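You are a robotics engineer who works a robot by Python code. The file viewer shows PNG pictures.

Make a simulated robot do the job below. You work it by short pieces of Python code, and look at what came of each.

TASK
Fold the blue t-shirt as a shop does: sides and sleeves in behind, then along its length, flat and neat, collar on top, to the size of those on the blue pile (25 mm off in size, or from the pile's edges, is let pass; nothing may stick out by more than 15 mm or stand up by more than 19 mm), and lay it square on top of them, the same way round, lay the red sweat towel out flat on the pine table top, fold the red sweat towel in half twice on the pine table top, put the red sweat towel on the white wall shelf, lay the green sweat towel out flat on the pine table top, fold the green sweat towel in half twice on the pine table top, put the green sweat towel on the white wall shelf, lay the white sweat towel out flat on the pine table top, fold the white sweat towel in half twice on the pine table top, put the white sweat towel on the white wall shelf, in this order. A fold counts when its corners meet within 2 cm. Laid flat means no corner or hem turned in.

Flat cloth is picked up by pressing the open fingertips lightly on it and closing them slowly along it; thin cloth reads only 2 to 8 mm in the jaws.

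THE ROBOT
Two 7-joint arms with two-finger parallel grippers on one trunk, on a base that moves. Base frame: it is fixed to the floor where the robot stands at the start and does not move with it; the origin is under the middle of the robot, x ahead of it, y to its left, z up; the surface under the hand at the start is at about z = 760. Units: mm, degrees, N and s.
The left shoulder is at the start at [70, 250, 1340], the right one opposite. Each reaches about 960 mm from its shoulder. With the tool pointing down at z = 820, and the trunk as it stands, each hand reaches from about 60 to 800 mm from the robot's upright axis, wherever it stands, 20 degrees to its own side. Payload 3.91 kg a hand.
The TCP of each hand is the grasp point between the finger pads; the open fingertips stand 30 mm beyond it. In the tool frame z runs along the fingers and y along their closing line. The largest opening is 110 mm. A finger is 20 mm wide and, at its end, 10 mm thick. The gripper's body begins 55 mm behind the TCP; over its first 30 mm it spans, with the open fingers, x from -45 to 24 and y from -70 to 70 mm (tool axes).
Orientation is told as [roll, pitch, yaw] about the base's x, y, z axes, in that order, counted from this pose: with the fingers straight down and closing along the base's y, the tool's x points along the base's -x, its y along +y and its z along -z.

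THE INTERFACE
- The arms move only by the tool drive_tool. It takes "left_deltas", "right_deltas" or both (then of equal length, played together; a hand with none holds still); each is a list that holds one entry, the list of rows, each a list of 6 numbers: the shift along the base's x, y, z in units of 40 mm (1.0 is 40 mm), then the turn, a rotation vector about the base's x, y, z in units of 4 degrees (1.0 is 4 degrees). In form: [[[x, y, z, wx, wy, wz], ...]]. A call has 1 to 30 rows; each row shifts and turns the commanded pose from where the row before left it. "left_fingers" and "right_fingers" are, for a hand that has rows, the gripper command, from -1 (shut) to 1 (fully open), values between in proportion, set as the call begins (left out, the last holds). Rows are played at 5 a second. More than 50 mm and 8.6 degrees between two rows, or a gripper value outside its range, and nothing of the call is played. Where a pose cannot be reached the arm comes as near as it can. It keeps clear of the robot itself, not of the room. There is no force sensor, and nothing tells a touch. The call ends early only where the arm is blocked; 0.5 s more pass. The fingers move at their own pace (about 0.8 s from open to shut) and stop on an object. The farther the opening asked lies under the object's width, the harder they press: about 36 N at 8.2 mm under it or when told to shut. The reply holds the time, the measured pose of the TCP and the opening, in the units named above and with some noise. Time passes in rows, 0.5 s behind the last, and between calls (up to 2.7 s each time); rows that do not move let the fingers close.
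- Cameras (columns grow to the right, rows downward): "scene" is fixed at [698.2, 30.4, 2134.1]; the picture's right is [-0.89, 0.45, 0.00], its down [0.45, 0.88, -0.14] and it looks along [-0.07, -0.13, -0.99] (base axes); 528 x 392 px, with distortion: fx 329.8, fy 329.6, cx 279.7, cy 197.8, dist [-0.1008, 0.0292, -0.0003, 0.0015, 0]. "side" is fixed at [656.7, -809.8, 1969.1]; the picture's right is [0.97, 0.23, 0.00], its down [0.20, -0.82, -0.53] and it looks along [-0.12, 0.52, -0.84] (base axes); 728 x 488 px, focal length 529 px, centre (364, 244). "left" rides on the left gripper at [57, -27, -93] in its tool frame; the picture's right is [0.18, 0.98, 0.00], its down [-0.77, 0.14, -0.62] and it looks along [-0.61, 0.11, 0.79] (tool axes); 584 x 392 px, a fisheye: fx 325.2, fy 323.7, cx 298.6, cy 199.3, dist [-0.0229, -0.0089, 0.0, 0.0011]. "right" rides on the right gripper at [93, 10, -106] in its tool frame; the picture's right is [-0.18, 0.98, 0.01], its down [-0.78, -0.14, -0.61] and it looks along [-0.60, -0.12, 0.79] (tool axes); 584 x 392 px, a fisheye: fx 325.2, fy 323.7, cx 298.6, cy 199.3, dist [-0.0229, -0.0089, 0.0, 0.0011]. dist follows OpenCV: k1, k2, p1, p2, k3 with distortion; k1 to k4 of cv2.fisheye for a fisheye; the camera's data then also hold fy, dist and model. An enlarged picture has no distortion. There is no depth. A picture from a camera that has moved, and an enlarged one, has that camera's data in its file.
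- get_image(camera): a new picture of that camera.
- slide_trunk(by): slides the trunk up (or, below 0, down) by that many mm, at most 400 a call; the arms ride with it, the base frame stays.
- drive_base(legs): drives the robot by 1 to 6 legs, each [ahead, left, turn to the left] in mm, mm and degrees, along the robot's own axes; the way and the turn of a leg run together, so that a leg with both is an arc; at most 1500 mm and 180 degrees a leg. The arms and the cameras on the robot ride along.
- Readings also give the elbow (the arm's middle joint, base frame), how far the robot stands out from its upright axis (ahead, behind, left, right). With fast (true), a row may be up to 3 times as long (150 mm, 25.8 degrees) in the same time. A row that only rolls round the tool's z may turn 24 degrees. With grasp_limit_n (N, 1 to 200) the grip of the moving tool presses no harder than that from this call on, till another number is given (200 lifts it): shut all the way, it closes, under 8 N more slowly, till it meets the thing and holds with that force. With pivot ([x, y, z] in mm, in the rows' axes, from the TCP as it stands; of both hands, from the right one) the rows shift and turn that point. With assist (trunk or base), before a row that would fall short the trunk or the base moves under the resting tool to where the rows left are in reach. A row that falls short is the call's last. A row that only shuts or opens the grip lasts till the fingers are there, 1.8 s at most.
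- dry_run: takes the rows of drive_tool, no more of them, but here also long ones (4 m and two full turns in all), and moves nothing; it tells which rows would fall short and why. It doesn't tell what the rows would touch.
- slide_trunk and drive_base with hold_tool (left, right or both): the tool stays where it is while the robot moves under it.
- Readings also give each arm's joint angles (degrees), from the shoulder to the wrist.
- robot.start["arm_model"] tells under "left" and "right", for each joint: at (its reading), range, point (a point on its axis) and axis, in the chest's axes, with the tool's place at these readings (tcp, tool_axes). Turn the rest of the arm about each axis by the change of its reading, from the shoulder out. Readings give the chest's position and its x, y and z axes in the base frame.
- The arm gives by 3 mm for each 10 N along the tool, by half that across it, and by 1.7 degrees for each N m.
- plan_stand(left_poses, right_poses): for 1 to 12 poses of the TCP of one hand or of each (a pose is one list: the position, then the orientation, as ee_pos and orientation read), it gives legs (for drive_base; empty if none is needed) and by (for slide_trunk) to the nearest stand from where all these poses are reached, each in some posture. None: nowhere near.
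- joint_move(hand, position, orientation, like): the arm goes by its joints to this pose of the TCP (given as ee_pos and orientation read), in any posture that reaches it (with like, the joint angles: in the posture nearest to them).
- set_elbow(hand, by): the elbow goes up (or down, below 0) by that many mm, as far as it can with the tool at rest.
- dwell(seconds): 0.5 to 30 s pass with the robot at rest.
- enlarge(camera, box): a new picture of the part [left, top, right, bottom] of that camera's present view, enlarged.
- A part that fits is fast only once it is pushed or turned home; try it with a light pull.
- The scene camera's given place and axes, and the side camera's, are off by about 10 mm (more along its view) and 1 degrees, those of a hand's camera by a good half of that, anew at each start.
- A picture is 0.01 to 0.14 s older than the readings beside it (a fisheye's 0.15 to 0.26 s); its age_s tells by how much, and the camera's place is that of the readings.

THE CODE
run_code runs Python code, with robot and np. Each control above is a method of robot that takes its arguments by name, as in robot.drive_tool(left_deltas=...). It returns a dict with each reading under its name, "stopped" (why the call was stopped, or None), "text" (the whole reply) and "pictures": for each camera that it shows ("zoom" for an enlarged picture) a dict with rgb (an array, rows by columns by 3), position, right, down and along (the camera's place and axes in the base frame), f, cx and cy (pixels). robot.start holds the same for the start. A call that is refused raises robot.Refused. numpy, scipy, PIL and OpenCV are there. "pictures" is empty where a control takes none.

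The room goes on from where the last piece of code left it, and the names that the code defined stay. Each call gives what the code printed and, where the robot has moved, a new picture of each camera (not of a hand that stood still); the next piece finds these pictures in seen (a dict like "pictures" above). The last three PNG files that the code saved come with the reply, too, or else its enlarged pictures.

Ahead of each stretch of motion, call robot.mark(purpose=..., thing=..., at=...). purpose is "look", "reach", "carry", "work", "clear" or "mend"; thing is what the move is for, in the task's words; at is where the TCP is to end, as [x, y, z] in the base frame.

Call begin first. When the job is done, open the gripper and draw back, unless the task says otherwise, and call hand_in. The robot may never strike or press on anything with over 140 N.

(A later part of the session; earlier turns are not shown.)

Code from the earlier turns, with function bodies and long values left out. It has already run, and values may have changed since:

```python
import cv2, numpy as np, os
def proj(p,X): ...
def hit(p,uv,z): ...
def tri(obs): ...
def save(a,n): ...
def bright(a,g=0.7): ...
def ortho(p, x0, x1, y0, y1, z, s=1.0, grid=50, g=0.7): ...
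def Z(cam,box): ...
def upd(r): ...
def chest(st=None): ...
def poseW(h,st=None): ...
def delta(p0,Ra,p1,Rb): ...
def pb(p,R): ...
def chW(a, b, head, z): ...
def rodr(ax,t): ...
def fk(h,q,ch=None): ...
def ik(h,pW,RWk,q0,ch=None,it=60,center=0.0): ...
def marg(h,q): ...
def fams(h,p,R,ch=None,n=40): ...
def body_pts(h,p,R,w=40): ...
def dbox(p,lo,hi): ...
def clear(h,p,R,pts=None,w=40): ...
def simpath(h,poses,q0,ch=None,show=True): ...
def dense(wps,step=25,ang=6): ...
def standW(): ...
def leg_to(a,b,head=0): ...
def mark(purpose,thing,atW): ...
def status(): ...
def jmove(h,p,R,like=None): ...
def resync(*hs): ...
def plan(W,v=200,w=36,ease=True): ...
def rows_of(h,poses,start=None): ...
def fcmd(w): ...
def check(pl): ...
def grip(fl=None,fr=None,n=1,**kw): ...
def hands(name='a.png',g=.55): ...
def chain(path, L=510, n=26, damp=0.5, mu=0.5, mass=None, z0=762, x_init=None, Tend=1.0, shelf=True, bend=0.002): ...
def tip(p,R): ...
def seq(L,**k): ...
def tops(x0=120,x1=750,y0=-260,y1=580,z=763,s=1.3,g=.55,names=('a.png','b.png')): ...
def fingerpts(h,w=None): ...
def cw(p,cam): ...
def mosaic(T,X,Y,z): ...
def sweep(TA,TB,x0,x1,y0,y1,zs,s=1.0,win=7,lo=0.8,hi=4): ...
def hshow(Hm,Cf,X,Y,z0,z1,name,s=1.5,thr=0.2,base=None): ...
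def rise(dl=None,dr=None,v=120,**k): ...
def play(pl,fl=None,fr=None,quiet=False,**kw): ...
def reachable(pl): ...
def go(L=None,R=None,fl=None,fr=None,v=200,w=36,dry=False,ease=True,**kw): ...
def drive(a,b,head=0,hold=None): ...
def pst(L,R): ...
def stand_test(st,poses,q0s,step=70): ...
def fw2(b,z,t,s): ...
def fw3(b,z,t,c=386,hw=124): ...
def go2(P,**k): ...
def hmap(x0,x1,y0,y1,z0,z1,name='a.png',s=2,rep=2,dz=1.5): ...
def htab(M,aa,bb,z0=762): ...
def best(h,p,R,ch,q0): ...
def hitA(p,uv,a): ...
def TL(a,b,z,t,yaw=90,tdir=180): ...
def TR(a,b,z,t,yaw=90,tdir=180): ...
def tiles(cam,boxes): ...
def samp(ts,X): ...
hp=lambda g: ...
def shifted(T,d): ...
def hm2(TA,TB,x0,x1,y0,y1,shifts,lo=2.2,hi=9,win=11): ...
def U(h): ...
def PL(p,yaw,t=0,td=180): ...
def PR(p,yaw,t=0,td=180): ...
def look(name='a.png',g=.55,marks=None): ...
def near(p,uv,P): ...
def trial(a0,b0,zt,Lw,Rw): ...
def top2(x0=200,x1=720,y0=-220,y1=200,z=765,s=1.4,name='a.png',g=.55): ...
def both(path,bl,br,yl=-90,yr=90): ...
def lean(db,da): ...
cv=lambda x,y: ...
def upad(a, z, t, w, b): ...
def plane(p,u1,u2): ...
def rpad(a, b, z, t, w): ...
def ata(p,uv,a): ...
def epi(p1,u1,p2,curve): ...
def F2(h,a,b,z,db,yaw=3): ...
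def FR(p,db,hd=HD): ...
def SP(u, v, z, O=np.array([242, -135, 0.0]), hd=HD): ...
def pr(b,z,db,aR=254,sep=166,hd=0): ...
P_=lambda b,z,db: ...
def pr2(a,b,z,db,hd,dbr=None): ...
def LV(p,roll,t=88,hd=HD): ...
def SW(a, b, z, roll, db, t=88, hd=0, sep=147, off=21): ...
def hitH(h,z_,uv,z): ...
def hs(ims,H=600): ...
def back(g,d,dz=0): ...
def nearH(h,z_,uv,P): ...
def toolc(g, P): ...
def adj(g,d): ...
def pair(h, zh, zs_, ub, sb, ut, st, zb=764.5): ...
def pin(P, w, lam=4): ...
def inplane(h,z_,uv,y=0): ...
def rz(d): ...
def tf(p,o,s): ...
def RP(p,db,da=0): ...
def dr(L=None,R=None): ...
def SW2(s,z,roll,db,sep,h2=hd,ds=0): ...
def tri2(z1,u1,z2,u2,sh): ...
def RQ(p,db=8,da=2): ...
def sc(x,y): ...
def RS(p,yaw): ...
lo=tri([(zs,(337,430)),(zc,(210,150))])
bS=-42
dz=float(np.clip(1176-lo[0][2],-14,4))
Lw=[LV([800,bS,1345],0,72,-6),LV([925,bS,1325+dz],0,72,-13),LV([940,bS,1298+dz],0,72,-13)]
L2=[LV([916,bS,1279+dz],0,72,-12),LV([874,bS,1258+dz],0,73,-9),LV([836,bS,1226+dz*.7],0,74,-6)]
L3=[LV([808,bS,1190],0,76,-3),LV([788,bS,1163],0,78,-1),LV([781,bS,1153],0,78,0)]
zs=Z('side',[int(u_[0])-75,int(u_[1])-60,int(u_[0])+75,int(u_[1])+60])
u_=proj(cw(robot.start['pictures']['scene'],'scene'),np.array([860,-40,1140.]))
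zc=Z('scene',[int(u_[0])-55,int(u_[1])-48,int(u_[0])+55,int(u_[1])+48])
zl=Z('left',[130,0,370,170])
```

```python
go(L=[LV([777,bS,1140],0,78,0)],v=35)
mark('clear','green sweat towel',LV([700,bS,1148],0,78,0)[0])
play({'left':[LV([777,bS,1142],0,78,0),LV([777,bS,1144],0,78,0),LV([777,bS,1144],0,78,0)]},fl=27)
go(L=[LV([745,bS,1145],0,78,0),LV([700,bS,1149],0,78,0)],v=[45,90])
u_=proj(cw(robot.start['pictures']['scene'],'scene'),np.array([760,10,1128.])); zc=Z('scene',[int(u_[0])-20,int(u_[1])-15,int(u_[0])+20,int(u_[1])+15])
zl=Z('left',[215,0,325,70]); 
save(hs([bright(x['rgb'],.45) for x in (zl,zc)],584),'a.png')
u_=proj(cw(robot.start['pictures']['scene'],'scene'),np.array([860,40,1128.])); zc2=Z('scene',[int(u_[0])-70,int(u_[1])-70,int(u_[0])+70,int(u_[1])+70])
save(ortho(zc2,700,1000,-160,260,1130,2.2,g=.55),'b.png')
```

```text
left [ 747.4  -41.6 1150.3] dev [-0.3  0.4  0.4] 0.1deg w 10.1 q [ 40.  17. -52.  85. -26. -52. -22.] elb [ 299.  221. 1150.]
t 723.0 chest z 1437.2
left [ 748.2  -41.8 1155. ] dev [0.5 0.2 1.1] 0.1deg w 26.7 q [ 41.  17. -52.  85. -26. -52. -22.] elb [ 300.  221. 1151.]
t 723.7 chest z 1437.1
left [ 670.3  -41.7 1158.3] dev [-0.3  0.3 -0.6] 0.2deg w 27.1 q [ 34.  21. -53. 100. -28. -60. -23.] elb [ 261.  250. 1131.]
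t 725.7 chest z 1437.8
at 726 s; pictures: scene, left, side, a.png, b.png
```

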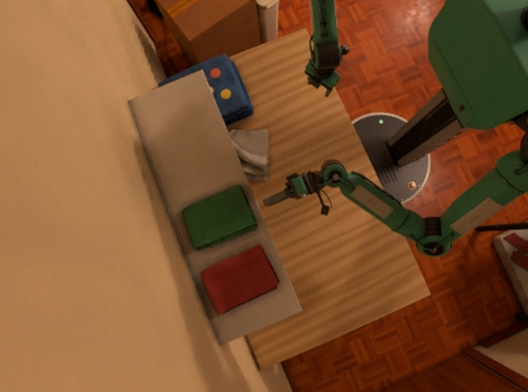

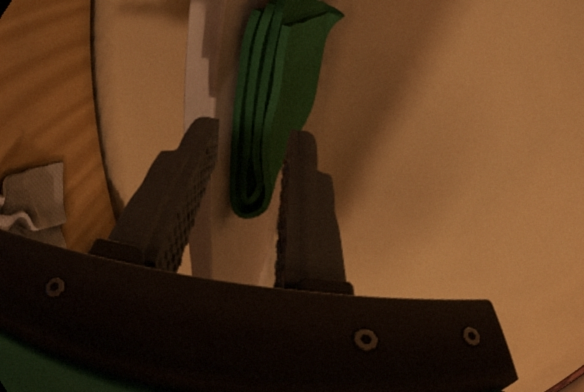

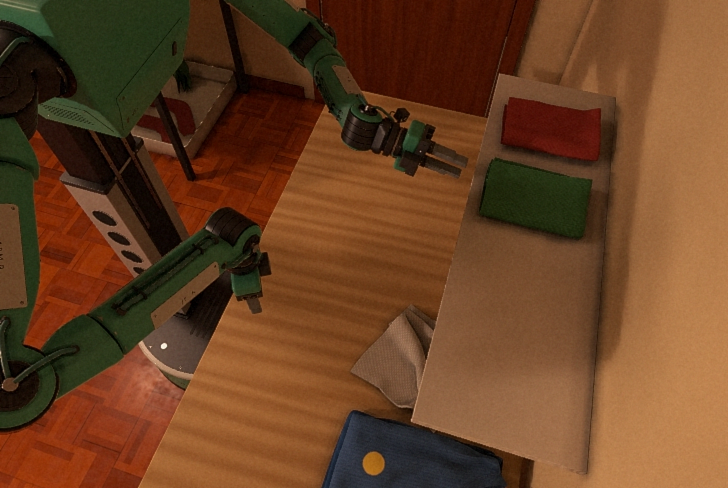

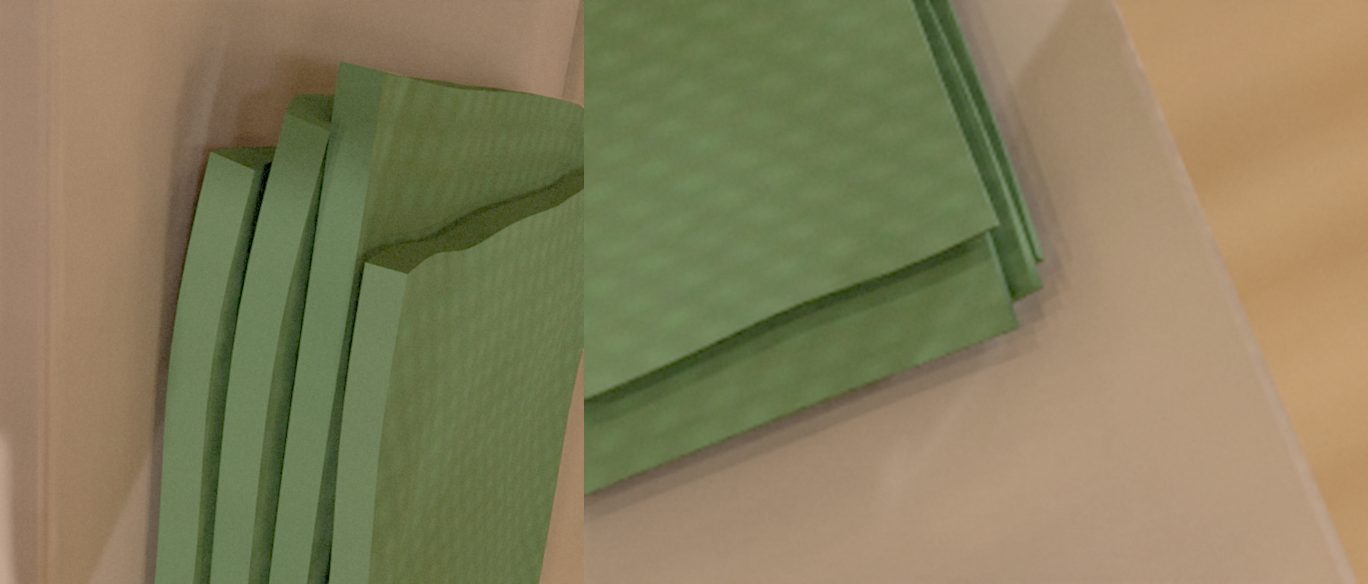

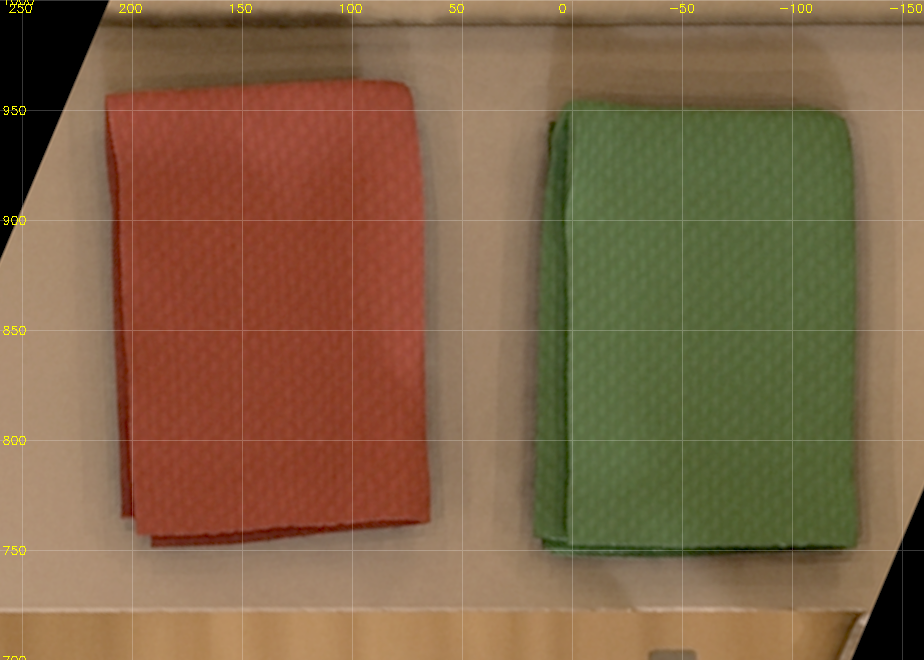

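```python
zs=Z('side',[340,295,450,420]); zc=Z('scene',[215,118,285,190])
W1=tri([(zs,(192,297)),(zc,(362,60))]); print(W1)
print('short hem',[hit(zc,u,764) for u in ((320,68),(280,71),(230,68),(180,66))]); print('long hem',[hit(zc,u,764) for u in ((366,110),(364,170),(356,230))])
yw=-24; uh=U(yw); eh=U(yw+90)
w1=hit(zc,(362,60),764)+[-6,4,0]
pc=w1+uh*16+eh*6; pc[2]=760.5
def RW1(p,l=3): return PR(p,yw,l,yw-90)
Lw=[PL([570,-10,1110],-98,35,140),PL([440,50,1060],-105,55,78)]
Rw=[PR([480,-375,920],2,0),RW1(pc+[0,0,42])]
pl=go(L=Lw,R=Rw,dry=True)
```

```text
(array([ 565.5, -386.9,  765.2]), [array([-0.9, -0.3]), array([-0.7,  0.3])])
short hem [array([ 598.2, -394.3,  764. ]), array([ 628.6, -404.4,  764. ]), array([ 664.5, -422.3,  764. ]), array([ 700.8, -439.5,  764. ])]
long hem [array([ 577.7, -347.8,  764. ]), array([ 598.1, -303. ,  764. ]), array([ 622.6, -260.4,  764. ])]
left err 0 margin 31 clear shelf/wall/table [ 37.5 291.5 301.5] q end [ 37.3  56.9 -59.1 102.4 115.9 -61.7 -84.1] elbow [ 188.6  447.8 1258.8]
right err 0 margin 19 clear shelf/wall/table [112.9 348.5  89.4] q end [ 46.9  31.4 -80.1  63.5  63.5 -59.9  59. ] elbow [ 298.4 -570.  1200.9]
rows 15 dry: every row is in reach
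at 726 s; pictures: scene, side, 1737_zoom.png, 1738_zoom.png
```

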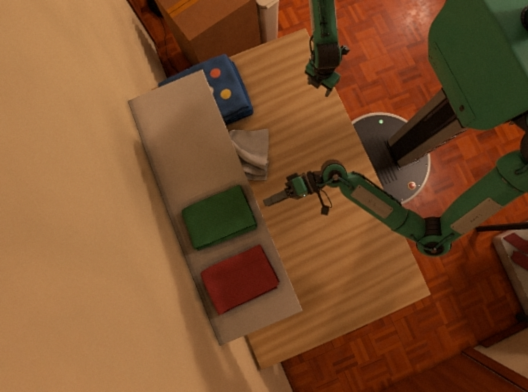

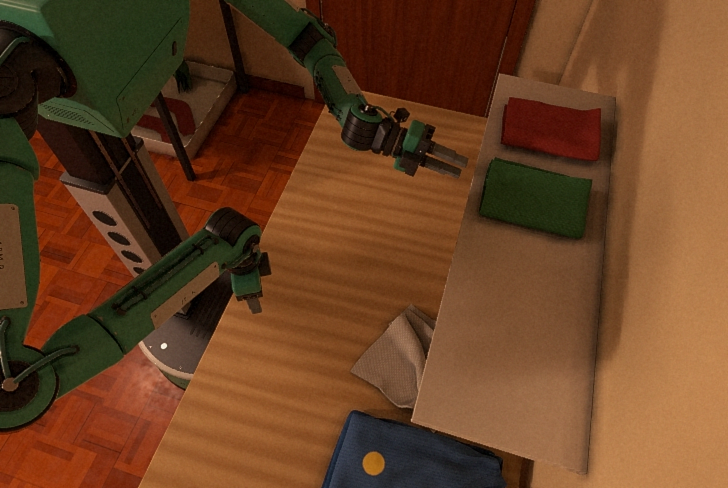

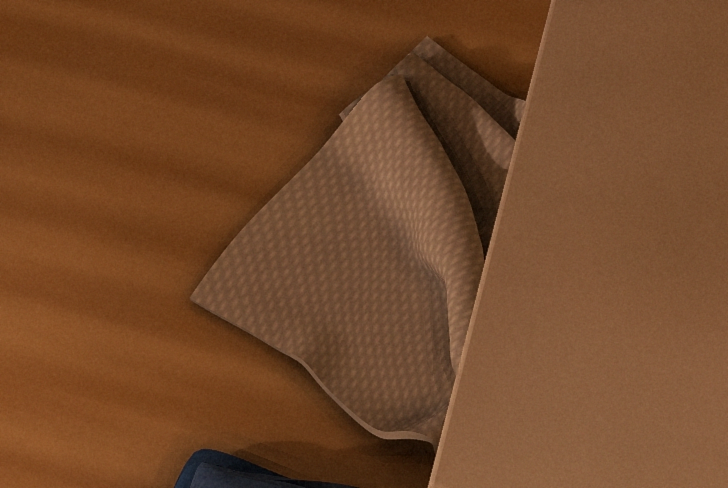

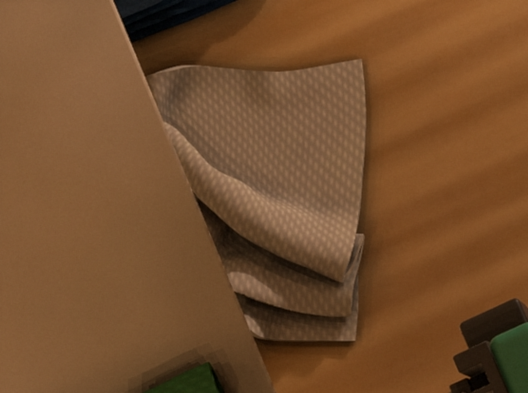

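```python
yw=-14; uh=U(yw); eh=U(yw+90)
pc=w1+uh*17+eh*6; pc[2]=760.5
Rw=[PR([480,-375,920],8,0),RW1(pc+[0,0,42])]
mark('reach','white sweat towel',RW1(pc)[0])
go(L=Lw,R=Rw,fl=42,fr=36,v=200,w=40)
zr=Z('right',[180,60,420,300]); save(bright(zr['rgb'],.55),'a.png')
```

```text
left [ 445.3   73.8 1081.1] dev [ 0.2 -0.2  0.2] 0.3deg w 42.1 q [ 22.  49. -36. 103. 104. -74. -79.] elb [ 155.  414. 1190.]
right [ 576.7 -381.4  831.5] dev [0.4 1.7 0. ] 0.3deg w 35.8 q [ 49.  32. -85.  64.  66. -59.  51.] elb [ 306. -572. 1210.]
t 729.7 chest z 1436.8
at 730 s; pictures: scene, right, left, side, a.png
```

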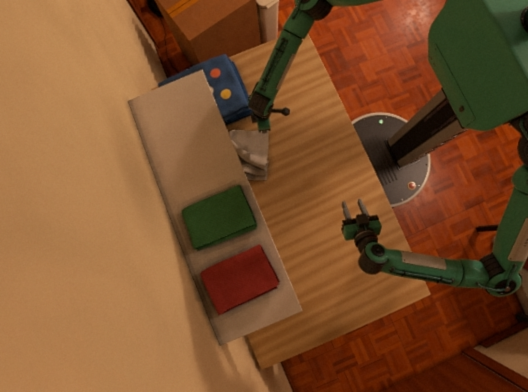

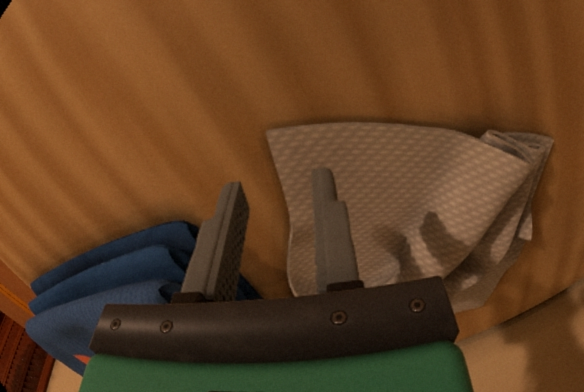

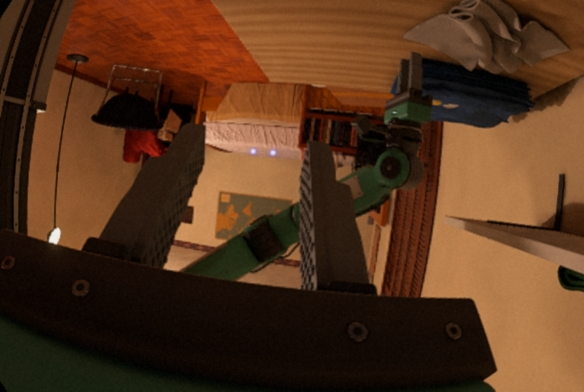

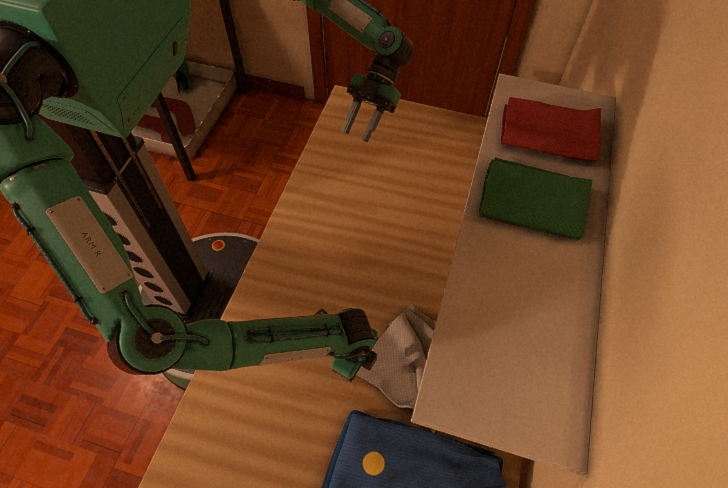

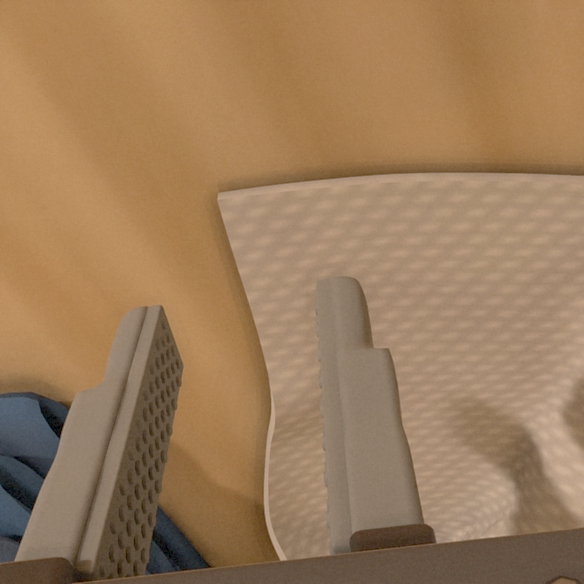

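```python
c_=hitH('right',zr,(219,199),762.5); e_=hitH('right',zr,(262,350),762.5); print(c_,e_,np.degrees(np.arctan2(*(e_-c_)[[1,0]])))
resync('right')
pc=c_+uh*17+eh*6; pc[2]=760.3
go(R=[RW1(pc+[0,0,12]),RW1(pc)],v=[70,30])
grip(fr=0,n=4,grasp_limit_n=30)
zr2=Z('right',[225,125,335,235]); save(bright(zr2['rgb'],.55),'a.png')
```

```text
[ 559.6 -380.4  762.5] [ 612.  -392.6  762.5] -13.094706014166082
right [ 577.4 -380.2  789.8] dev [0.2 0.1 0.5] 0.5deg w 35.8 q [ 47.  27. -84.  55.  67. -55.  46.] elb [ 306. -545. 1189.]
t 731.3 chest z 1436.8
right [ 577.5 -379.5  791.3] dev [0.3 0.8 2. ] 0.2deg w 2.5 q [ 47.  27. -84.  55.  67. -55.  46.] elb [ 306. -545. 1189.]
t 733.6 chest z 1436.6
at 734 s; pictures: scene, right, side, a.png
```

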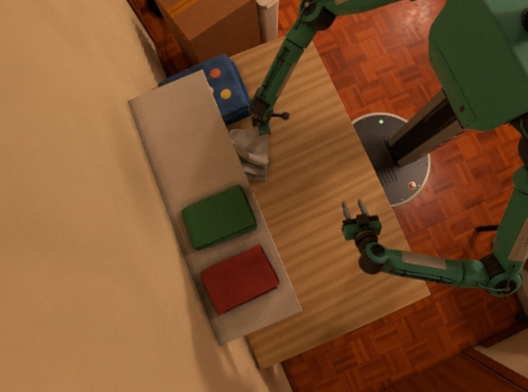

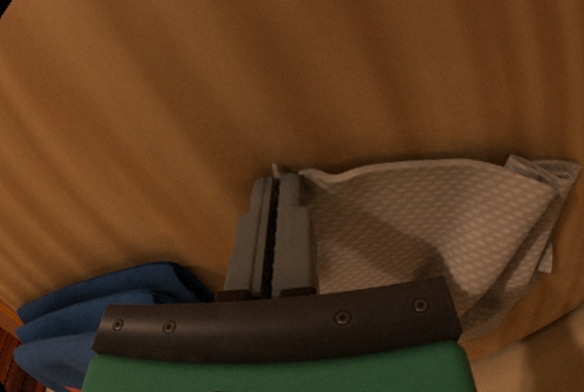

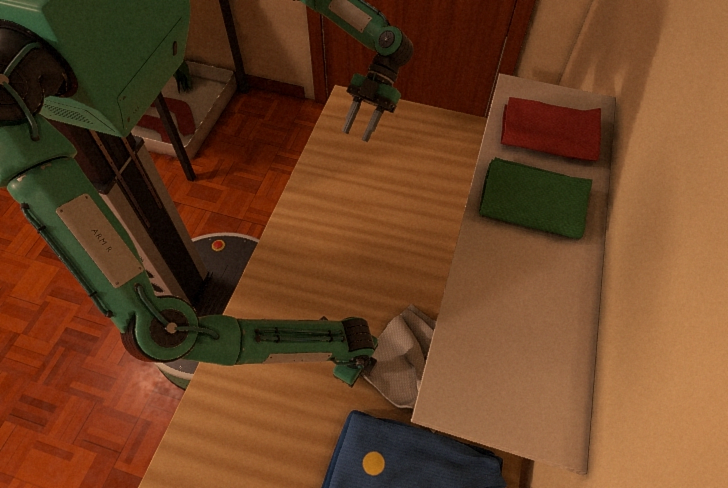

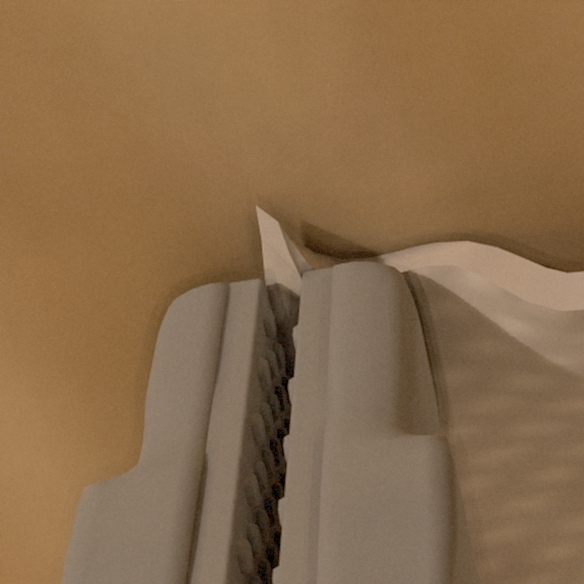

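```python
Rw=[PR([568,-372,800],-10),PR([515,-330,900],15),PR([450,-265,1060],55),PR([400,-205,1255],90)]
mark('work','white sweat towel',Rw[-1][0])
go(R=Rw,v=[90,170,190,190],w=36)
upd(robot.dwell(seconds=1.0))
u_=proj(cw(robot.start['pictures']['side'],'side'),np.array([400,-190,1020.])); zs=Z('side',[int(u_[0])-90,int(u_[1])-110,int(u_[0])+90,int(u_[1])+110])
u_=proj(cw(robot.start['pictures']['scene'],'scene'),np.array([400,-190,1020.])); zc=Z('scene',[int(u_[0])-60,int(u_[1])-55,int(u_[0])+60,int(u_[1])+55])
zl=Z('left',[130,0,430,300])
save(bright(zs['rgb'],.6),'a.png'); save(bright(zc['rgb'],.6),'b.png'); save(bright(zl['rgb'],.6),'c.png')
```

```text
right [ 400.1 -206.4 1285. ] dev [ 0.1 -1.4  1. ] 0.3deg w 2.4 q [ 87.  32. -80. 124.  92. -99.   2.] elb [ 389. -573. 1422.]
t 738.4 chest z 1438.6
at 740 s; pictures: scene, right, side, a.png, b.png, c.png
```

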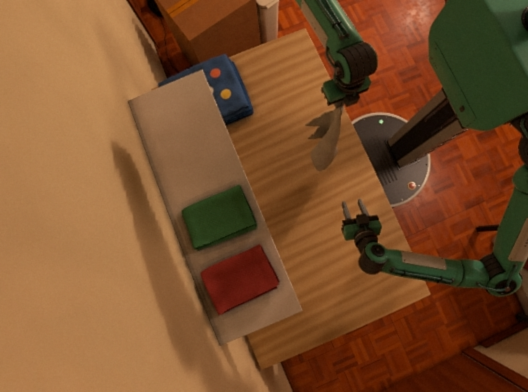

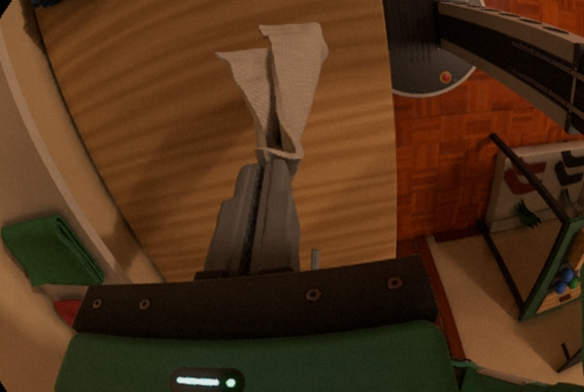

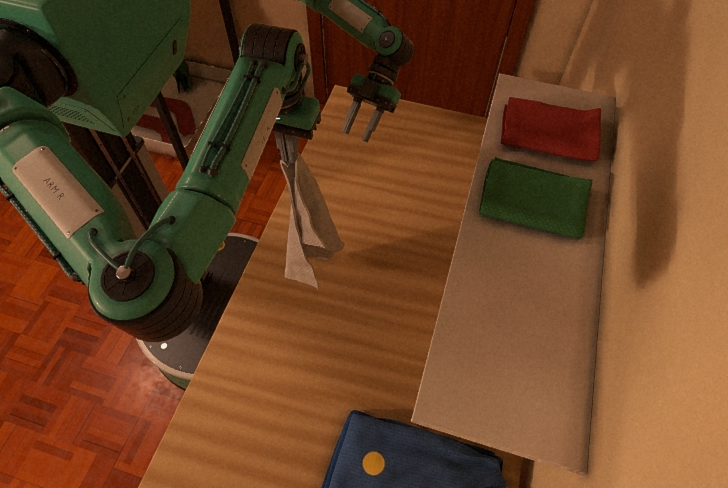

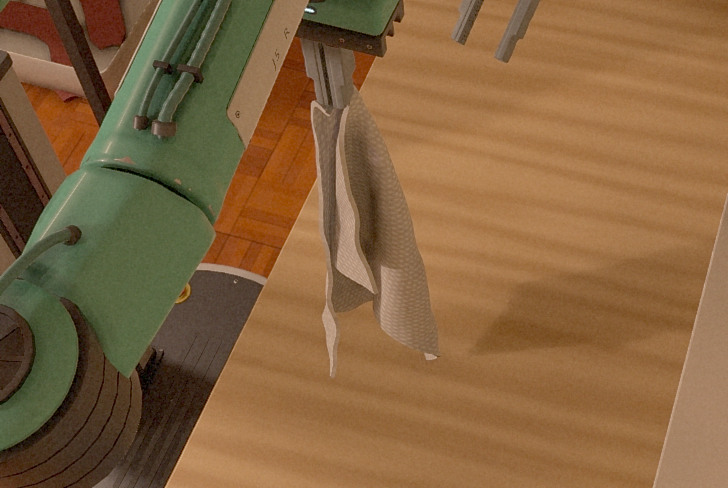

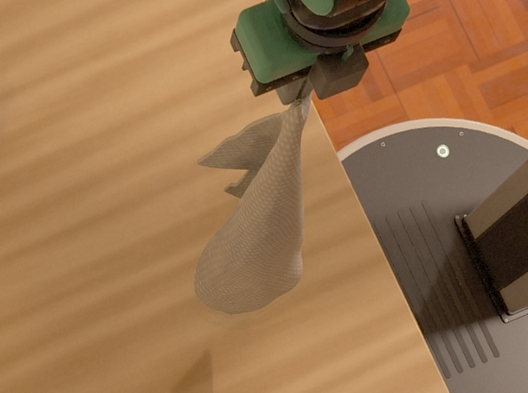

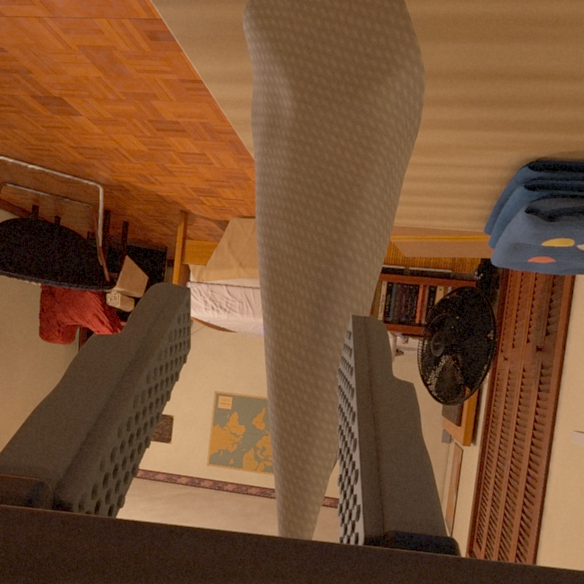

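```python
zs=Z('side',[255,140,365,300]); zc=Z('scene',[295,95,360,175]); zr=Z('right',[190,5,350,175])
save(bright(zs['rgb'],.6),'a.png'); save(bright(zc['rgb'],.6),'b.png'); save(bright(zr['rgb'],.6),'c.png')
```

```text
at 743 s; pictures: a.png, b.png, c.png
```

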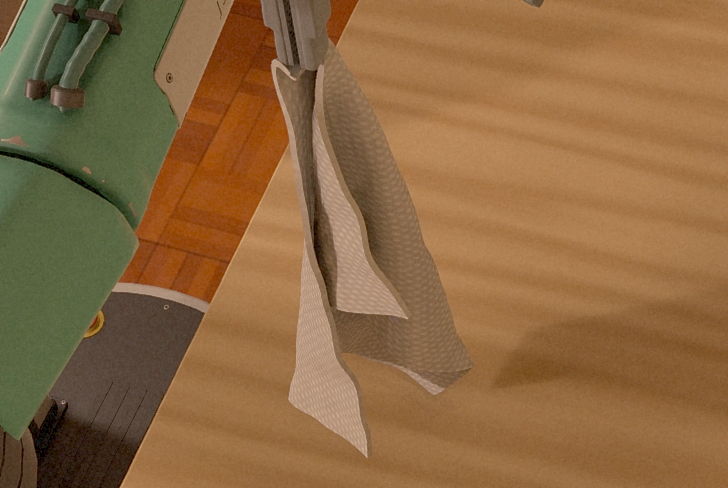

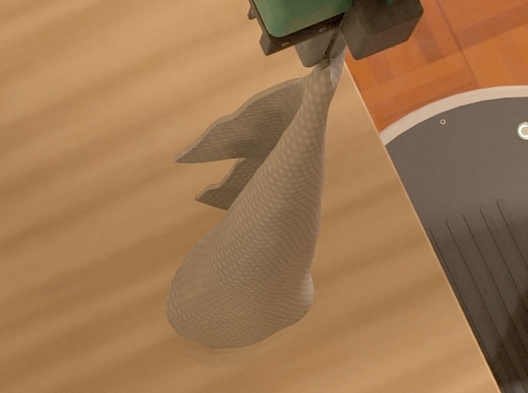

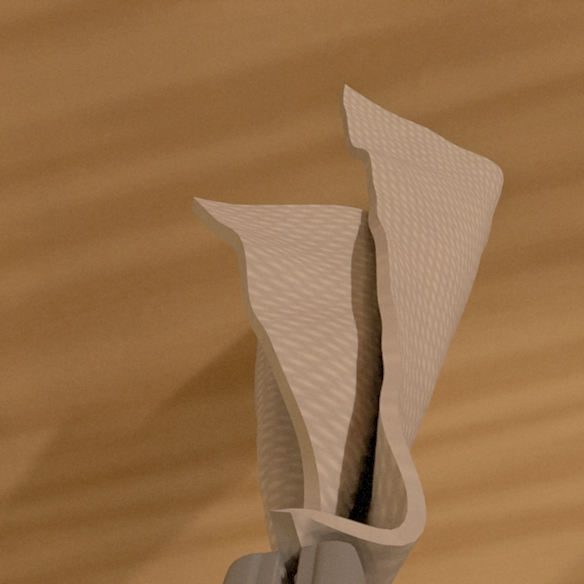

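```python
S4=tri([(zs,(407,318)),(zc,(176,162)),(zr,(195,200))]); S2=tri([(zs,(367,457)),(zc,(195,198)),(zr,(345,86))]); print(S4,S2)
hs_=[(407,318),(390,288),(372,262),(365,235),(350,195),(335,160),(322,120),(318,85)]
for u in [(215,218),(238,238),(245,275),(252,315),(280,375),(305,430)]: print('short hem',epi(zr,u,zs,hs_))
for u in [(240,204),(290,205),(340,206),(365,210)]: print('long hem',epi(zr,u,zs,[(407,318),(375,313),(335,308)]))
print(np.linalg.norm(S4[0]-[400,-222,1258]),np.linalg.norm(S2[0]-[400,-222,1258]))
```

```text
(array([ 457.2, -236.8, 1037.1]), [array([-10.5,   3.4]), array([1.8, 4.1]), array([-16.1,   7.9])]) (array([ 412.9, -252.8,  846.3]), [array([-15.1,  -3.5]), array([ 3.8, 10.1]), array([-24.8, -10.7])])
short hem (array([ 454. , -222.7, 1012.7]), np.float64(13.5))
short hem (array([ 450. , -211.3,  994.8]), np.float64(9.5))
short hem (array([ 441.3, -208.2, 1031.1]), np.float64(0.0))
short hem (array([ 429.5, -210.5, 1094.2]), np.float64(0.3))
short hem (array([ 417.3, -203.9, 1136.5]), np.float64(0.2))
short hem (array([ 408.2, -199.1, 1169.3]), np.float64(0.7))
long hem (array([ 435.5, -233.2, 1033.2]), np.float64(0.1))
long hem (array([ 419.5, -226.8, 1018.7]), np.float64(0.2))
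long hem (array([ 402.3, -219.6, 1002.2]), np.float64(1.0))
long hem (array([ 395.4, -211.2,  984.4]), np.float64(6.2))
228.68187022951605 413.06252419088975
at 743 s; pictures: none, as the robot has not moved
```

```python
mark('work','white sweat towel',PR([400,-205,1255],190)[0])
go(R=[PR([400,-205,1255],140),PR([400,-205,1255],190)],w=36)
upd(robot.dwell(seconds=3))
zs=Z('side',[255,140,365,300]); zc=Z('scene',[295,95,360,175]); zl=Z('left',[170,0,390,220])
save(bright(zs['rgb'],.6),'a.png'); save(bright(zc['rgb'],.6),'b.png'); save(bright(zl['rgb'],.6),'c.png')
```

```text
right [ 400.1 -205.9 1284.2] dev [ 0.1 -0.9  0.2] 0.3deg w 2.4 q [  85.   31.  -79.  124.   91. -100.  -98.] elb [ 389. -571. 1414.]
t 747.1 chest z 1440.7
at 751 s; pictures: scene, right, side, a.png, b.png, c.png
```

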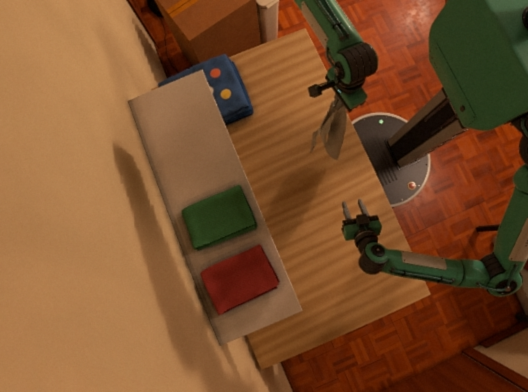

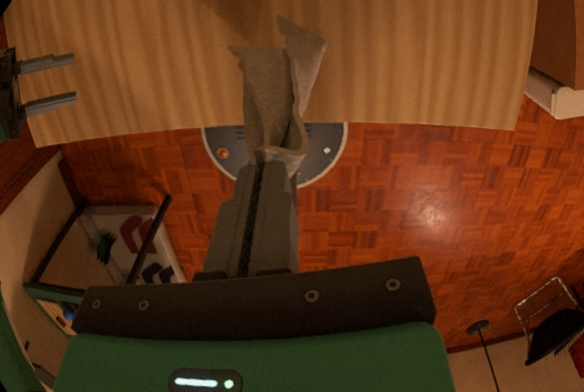

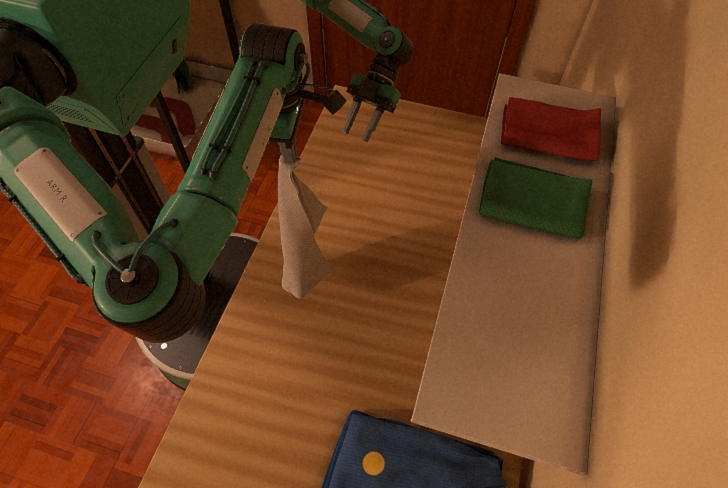

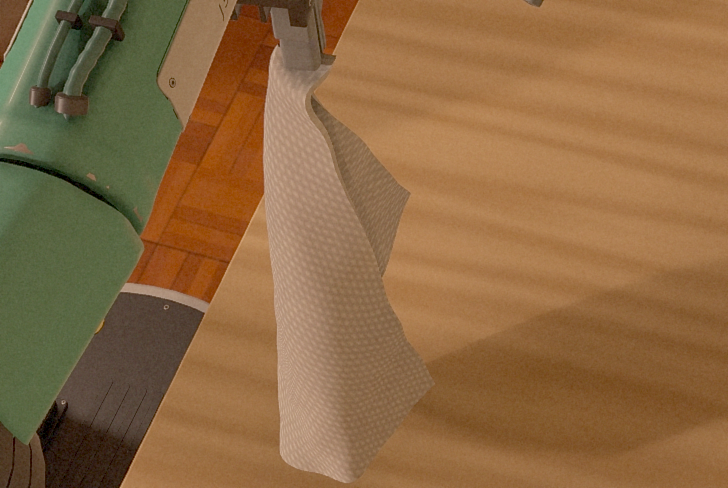

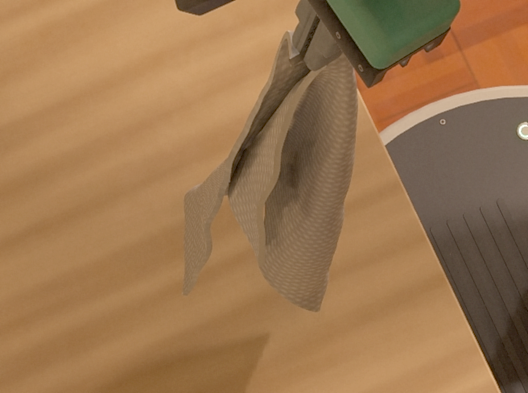

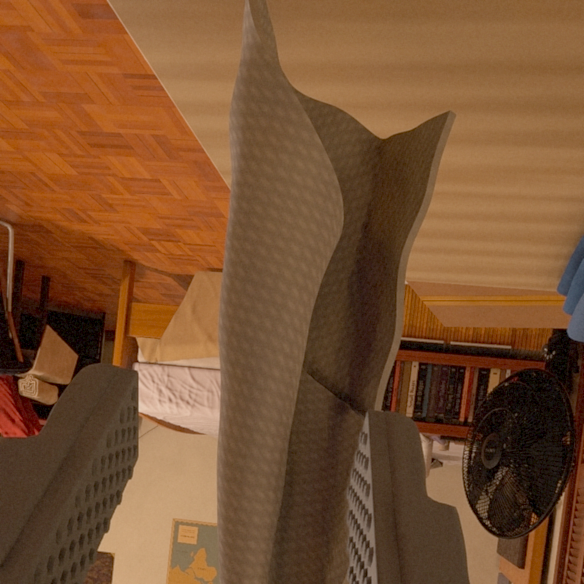

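```python
upd(robot.dwell(seconds=3))
ims=[]
for i in range(4):
    z_=Z('right',[200,0,340,140]); ims.append(bright(z_['rgb'],.6)); print(z_.get('time_s'),z_.get('age_s'))
save(hs(ims,450),'a.png')
zs=Z('side',[255,140,365,300]); zc=Z('scene',[295,95,360,175]); zl=Z('left',[170,0,390,220]); zr=Z('right',[200,0,340,170])
save(hs([bright(zs['rgb'],.6),bright(zc['rgb'],.6)],488),'b.png'); save(hs([bright(zl['rgb'],.6),bright(zr['rgb'],.6)],584),'c.png')
```

```text
None 0.21
None 0.21
None 0.21
None 0.21
at 756 s; pictures: scene, side, a.png, b.png, c.png
```

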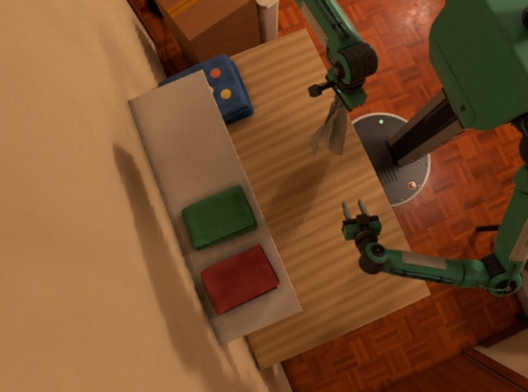

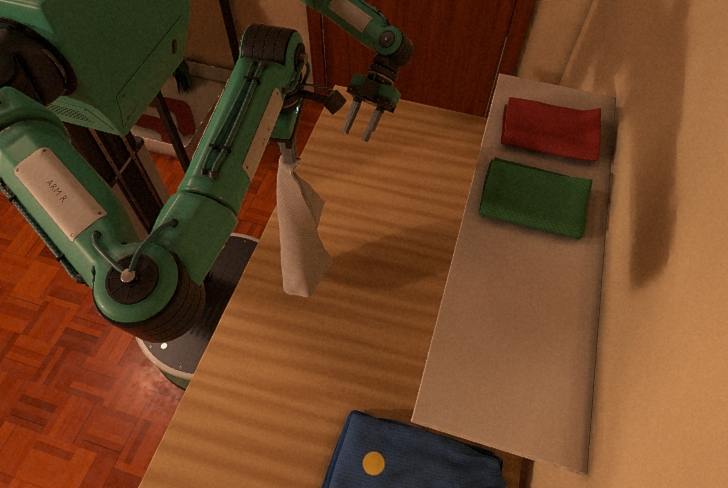

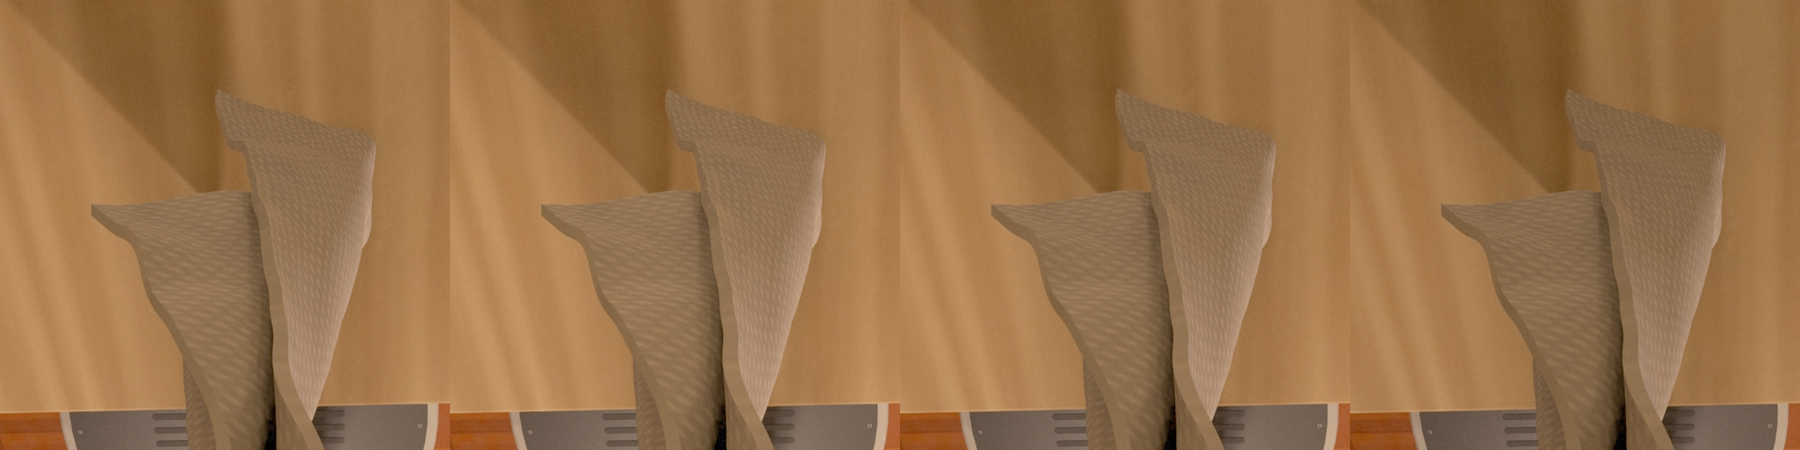

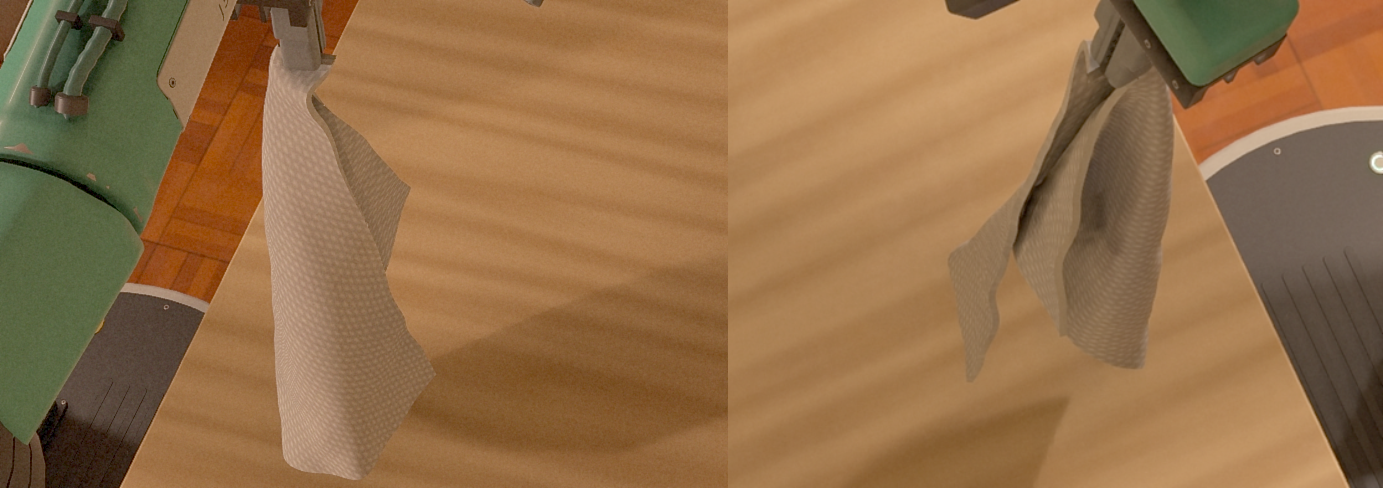

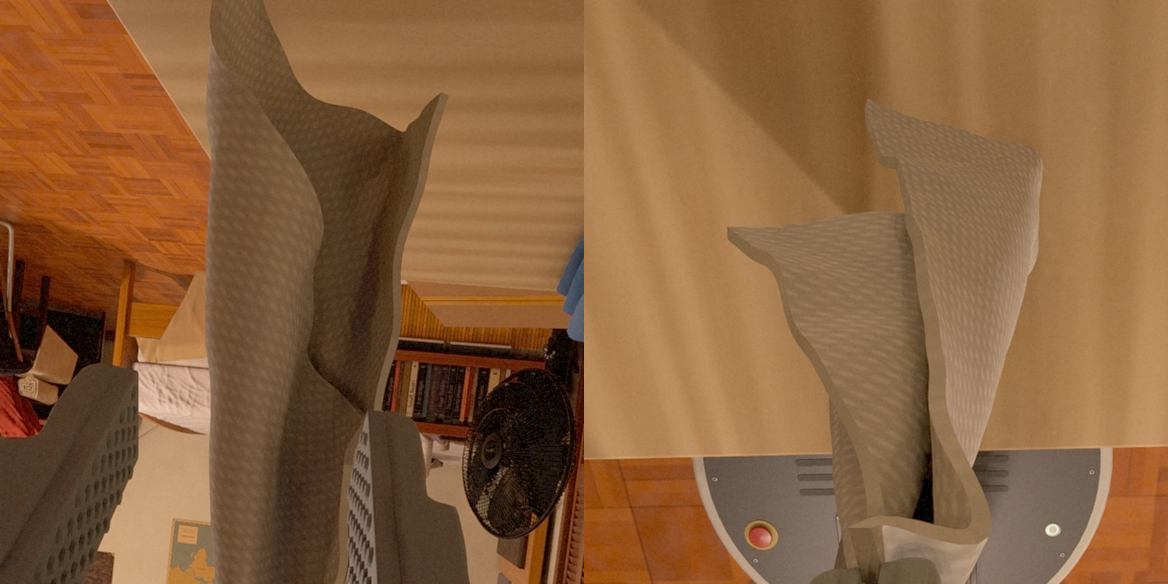

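```python
kc=393/488
C=tri([(zs,(409,187)),(zc,((1061-728)*kc,335*kc))]); print(C)
print(tri([(zs,(409,187)),(zr,(144,232))]), proj(zl,C[0]+[0,0,3.7]),proj(zr,C[0]))
cur_s=[(409,187),(385,165),(365,142),(340,120),(318,98)]
for u in [(1066,280),(1074,240),(1076,210),(1080,170),(1090,135)]: print('short hem',epi(zc,((u[0]-728)*kc,u[1]*kc),zs,cur_s))
for u in [(1045,315),(1030,290),(1015,255)]: print('long hem',epi(zc,((u[0]-728)*kc,u[1]*kc),zs,[(409,187),(400,220),(392,250),(385,275)]))
```

```text
(array([ 432.9, -138.4, 1053.4]), [array([0., 0.]), array([ 0., -0.])])
(array([ 424.4, -133.5, 1045.3]), [array([-8.4, -1.4]), array([ -5.9, -18.2])]) [343.7 473.8] [142.5 191.5]
short hem (array([ 428.3, -156.8, 1094.8]), np.float64(0.1))
short hem (array([ 423.6, -168. , 1125.1]), np.float64(0.2))
short hem (array([ 422.1, -176.8, 1146.8]), np.float64(0.2))
short hem (array([ 418.9, -188.4, 1172.4]), np.float64(0.2))
short hem (array([ 413.6, -196.6, 1194.8]), np.float64(0.1))
long hem (array([ 428. , -160.1, 1019.2]), np.float64(0.0))
long hem (array([ 430.4, -176.8, 1021. ]), np.float64(0.0))
long hem (array([ 443.6, -185.1, 1076.8]), np.float64(0.0))
at 756 s; pictures: none, as the robot has not moved
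```

```python
gW=PL([429,-164,1060],-103,65,77)
mark('reach','white sweat towel',gW[0])
go(L=[back(gW,62)],fl=48,v=150)
zl=Z('left',[170,30,370,230]); zs=Z('side',[290,150,370,240]); zc=Z('scene',[310,125,365,180])
im=bright(zl['rgb'],.6).copy(); tp=gW[0]+30*gW[1][:,2]
for d in ([17,0,-20],[0,0,-20],[-17,0,-20],[17,0,0]): cv2.circle(im,tuple(int(v) for v in proj(zl,tp+gW[1]@np.array(d,float))),3,(0,255,255),1)
save(im,'a.png'); save(hs([bright(zs['rgb'],.6),bright(zc['rgb'],.6)],488),'b.png')
```

```text
left [ 448.   -82.7 1102.7] dev [0.3 0.  0.1] 0.3deg w 48.1 q [ 26.  32. -42. 102.  99. -69. -67.] elb [ 203.  322. 1136.]
t 757.6 chest z 1440.7
at 758 s; pictures: scene, left, side, a.png, b.png
```

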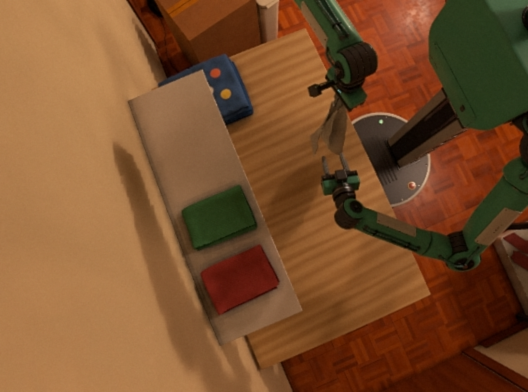

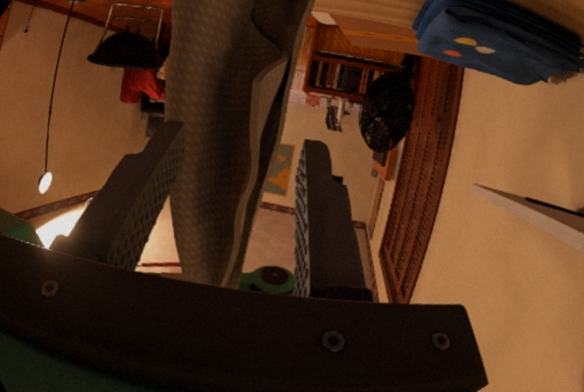

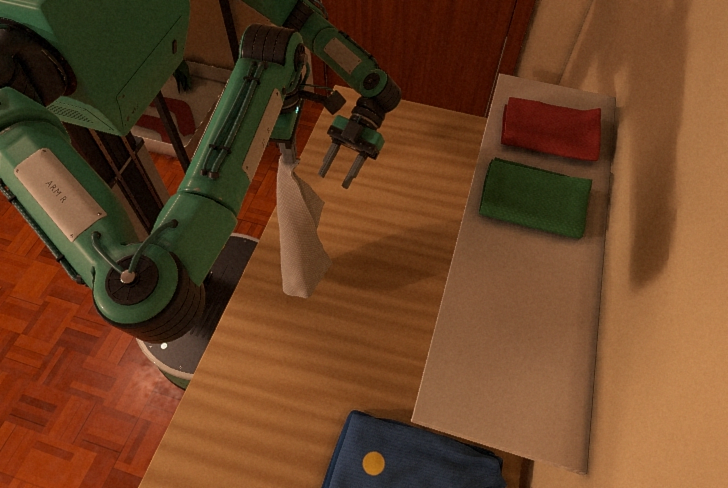

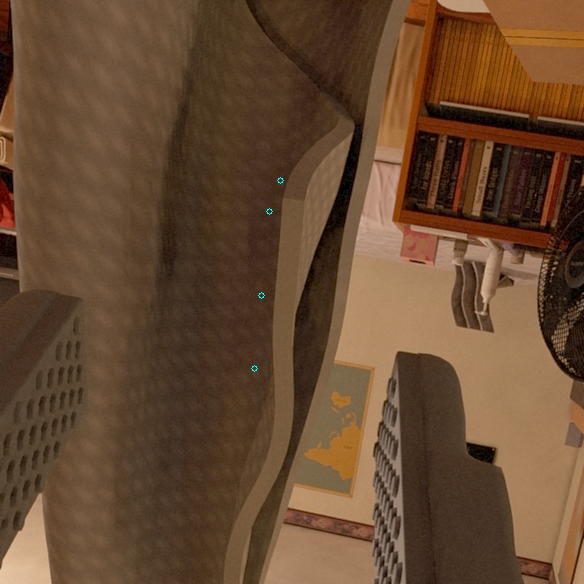

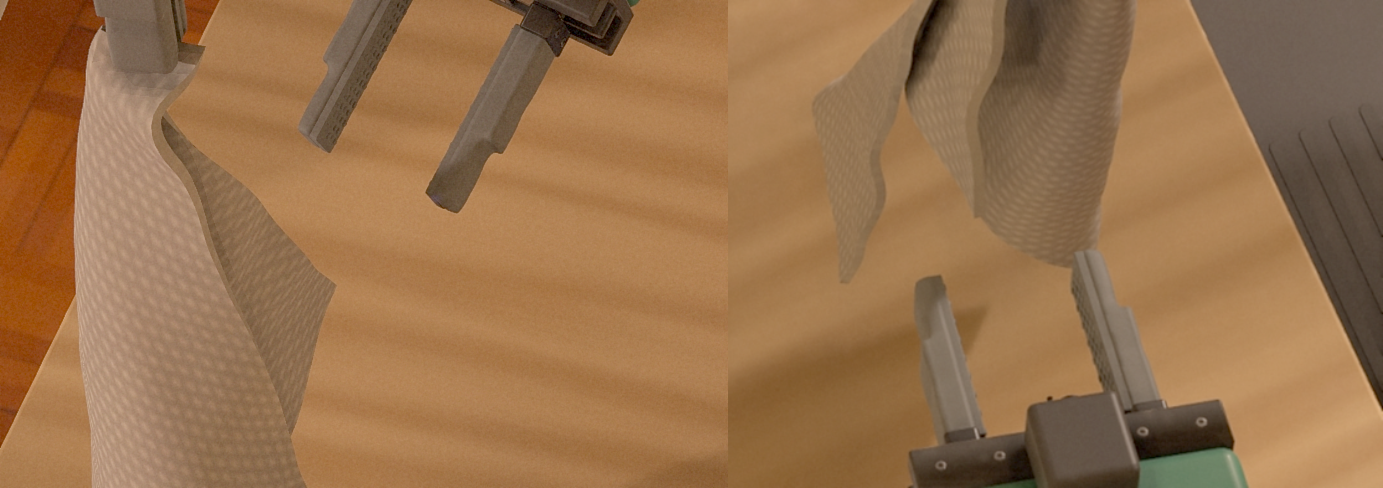

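```python
C=tri([(zs,(335,287)),(zc,((977-728)*kc,215*kc))]); print(C)
Tf=tri([(zs,(446,208)),(zc,((935-728)*kc,277*kc))]); p,R_=poseW('left'); print('finger seen',Tf,'told',p+R_@[0,27,30]-[0,0,3.7])
Cn=nearH('left',zl,(293,198),C[0]+[0,0,3.7]); print(toolc(gW,Cn))
d=toolc(gW,Cn)-[17,-1.5,-20]; d=np.clip(d,-7,7); gW2=adj(gW,d); print(d)
go(L=[back(gW2,30),gW2],v=60)
zl=Z('left',[170,60,370,260]); zs=Z('side',[290,160,360,235]); zc=Z('scene',[310,125,365,180])
save(hs([bright(x['rgb'],.55) for x in (zl,zs,zc)],488),'a.png')
```

```text
(array([ 432.5, -141.1, 1051.5]), [array([-1.9, -0.7]), array([-1.5,  0.8])])
finger seen (array([ 468.9, -117.4, 1088.5]), [array([-9.4, -3.4]), array([-7.5,  3.9])]) told [ 468.1 -115.3 1086.2]
[ 16.4   3.2 -17.5]
[-0.6  4.7  2.5]
left [ 439.3 -141.6 1076.3] dev [ 0.2 -0.6  0.4] 0.3deg w 48.1 q [ 26.  26. -46. 100.  93. -65. -66.] elb [ 211.  283. 1117.]
t 759.9 chest z 1440.9
at 760 s; pictures: scene, left, side, a.png
```

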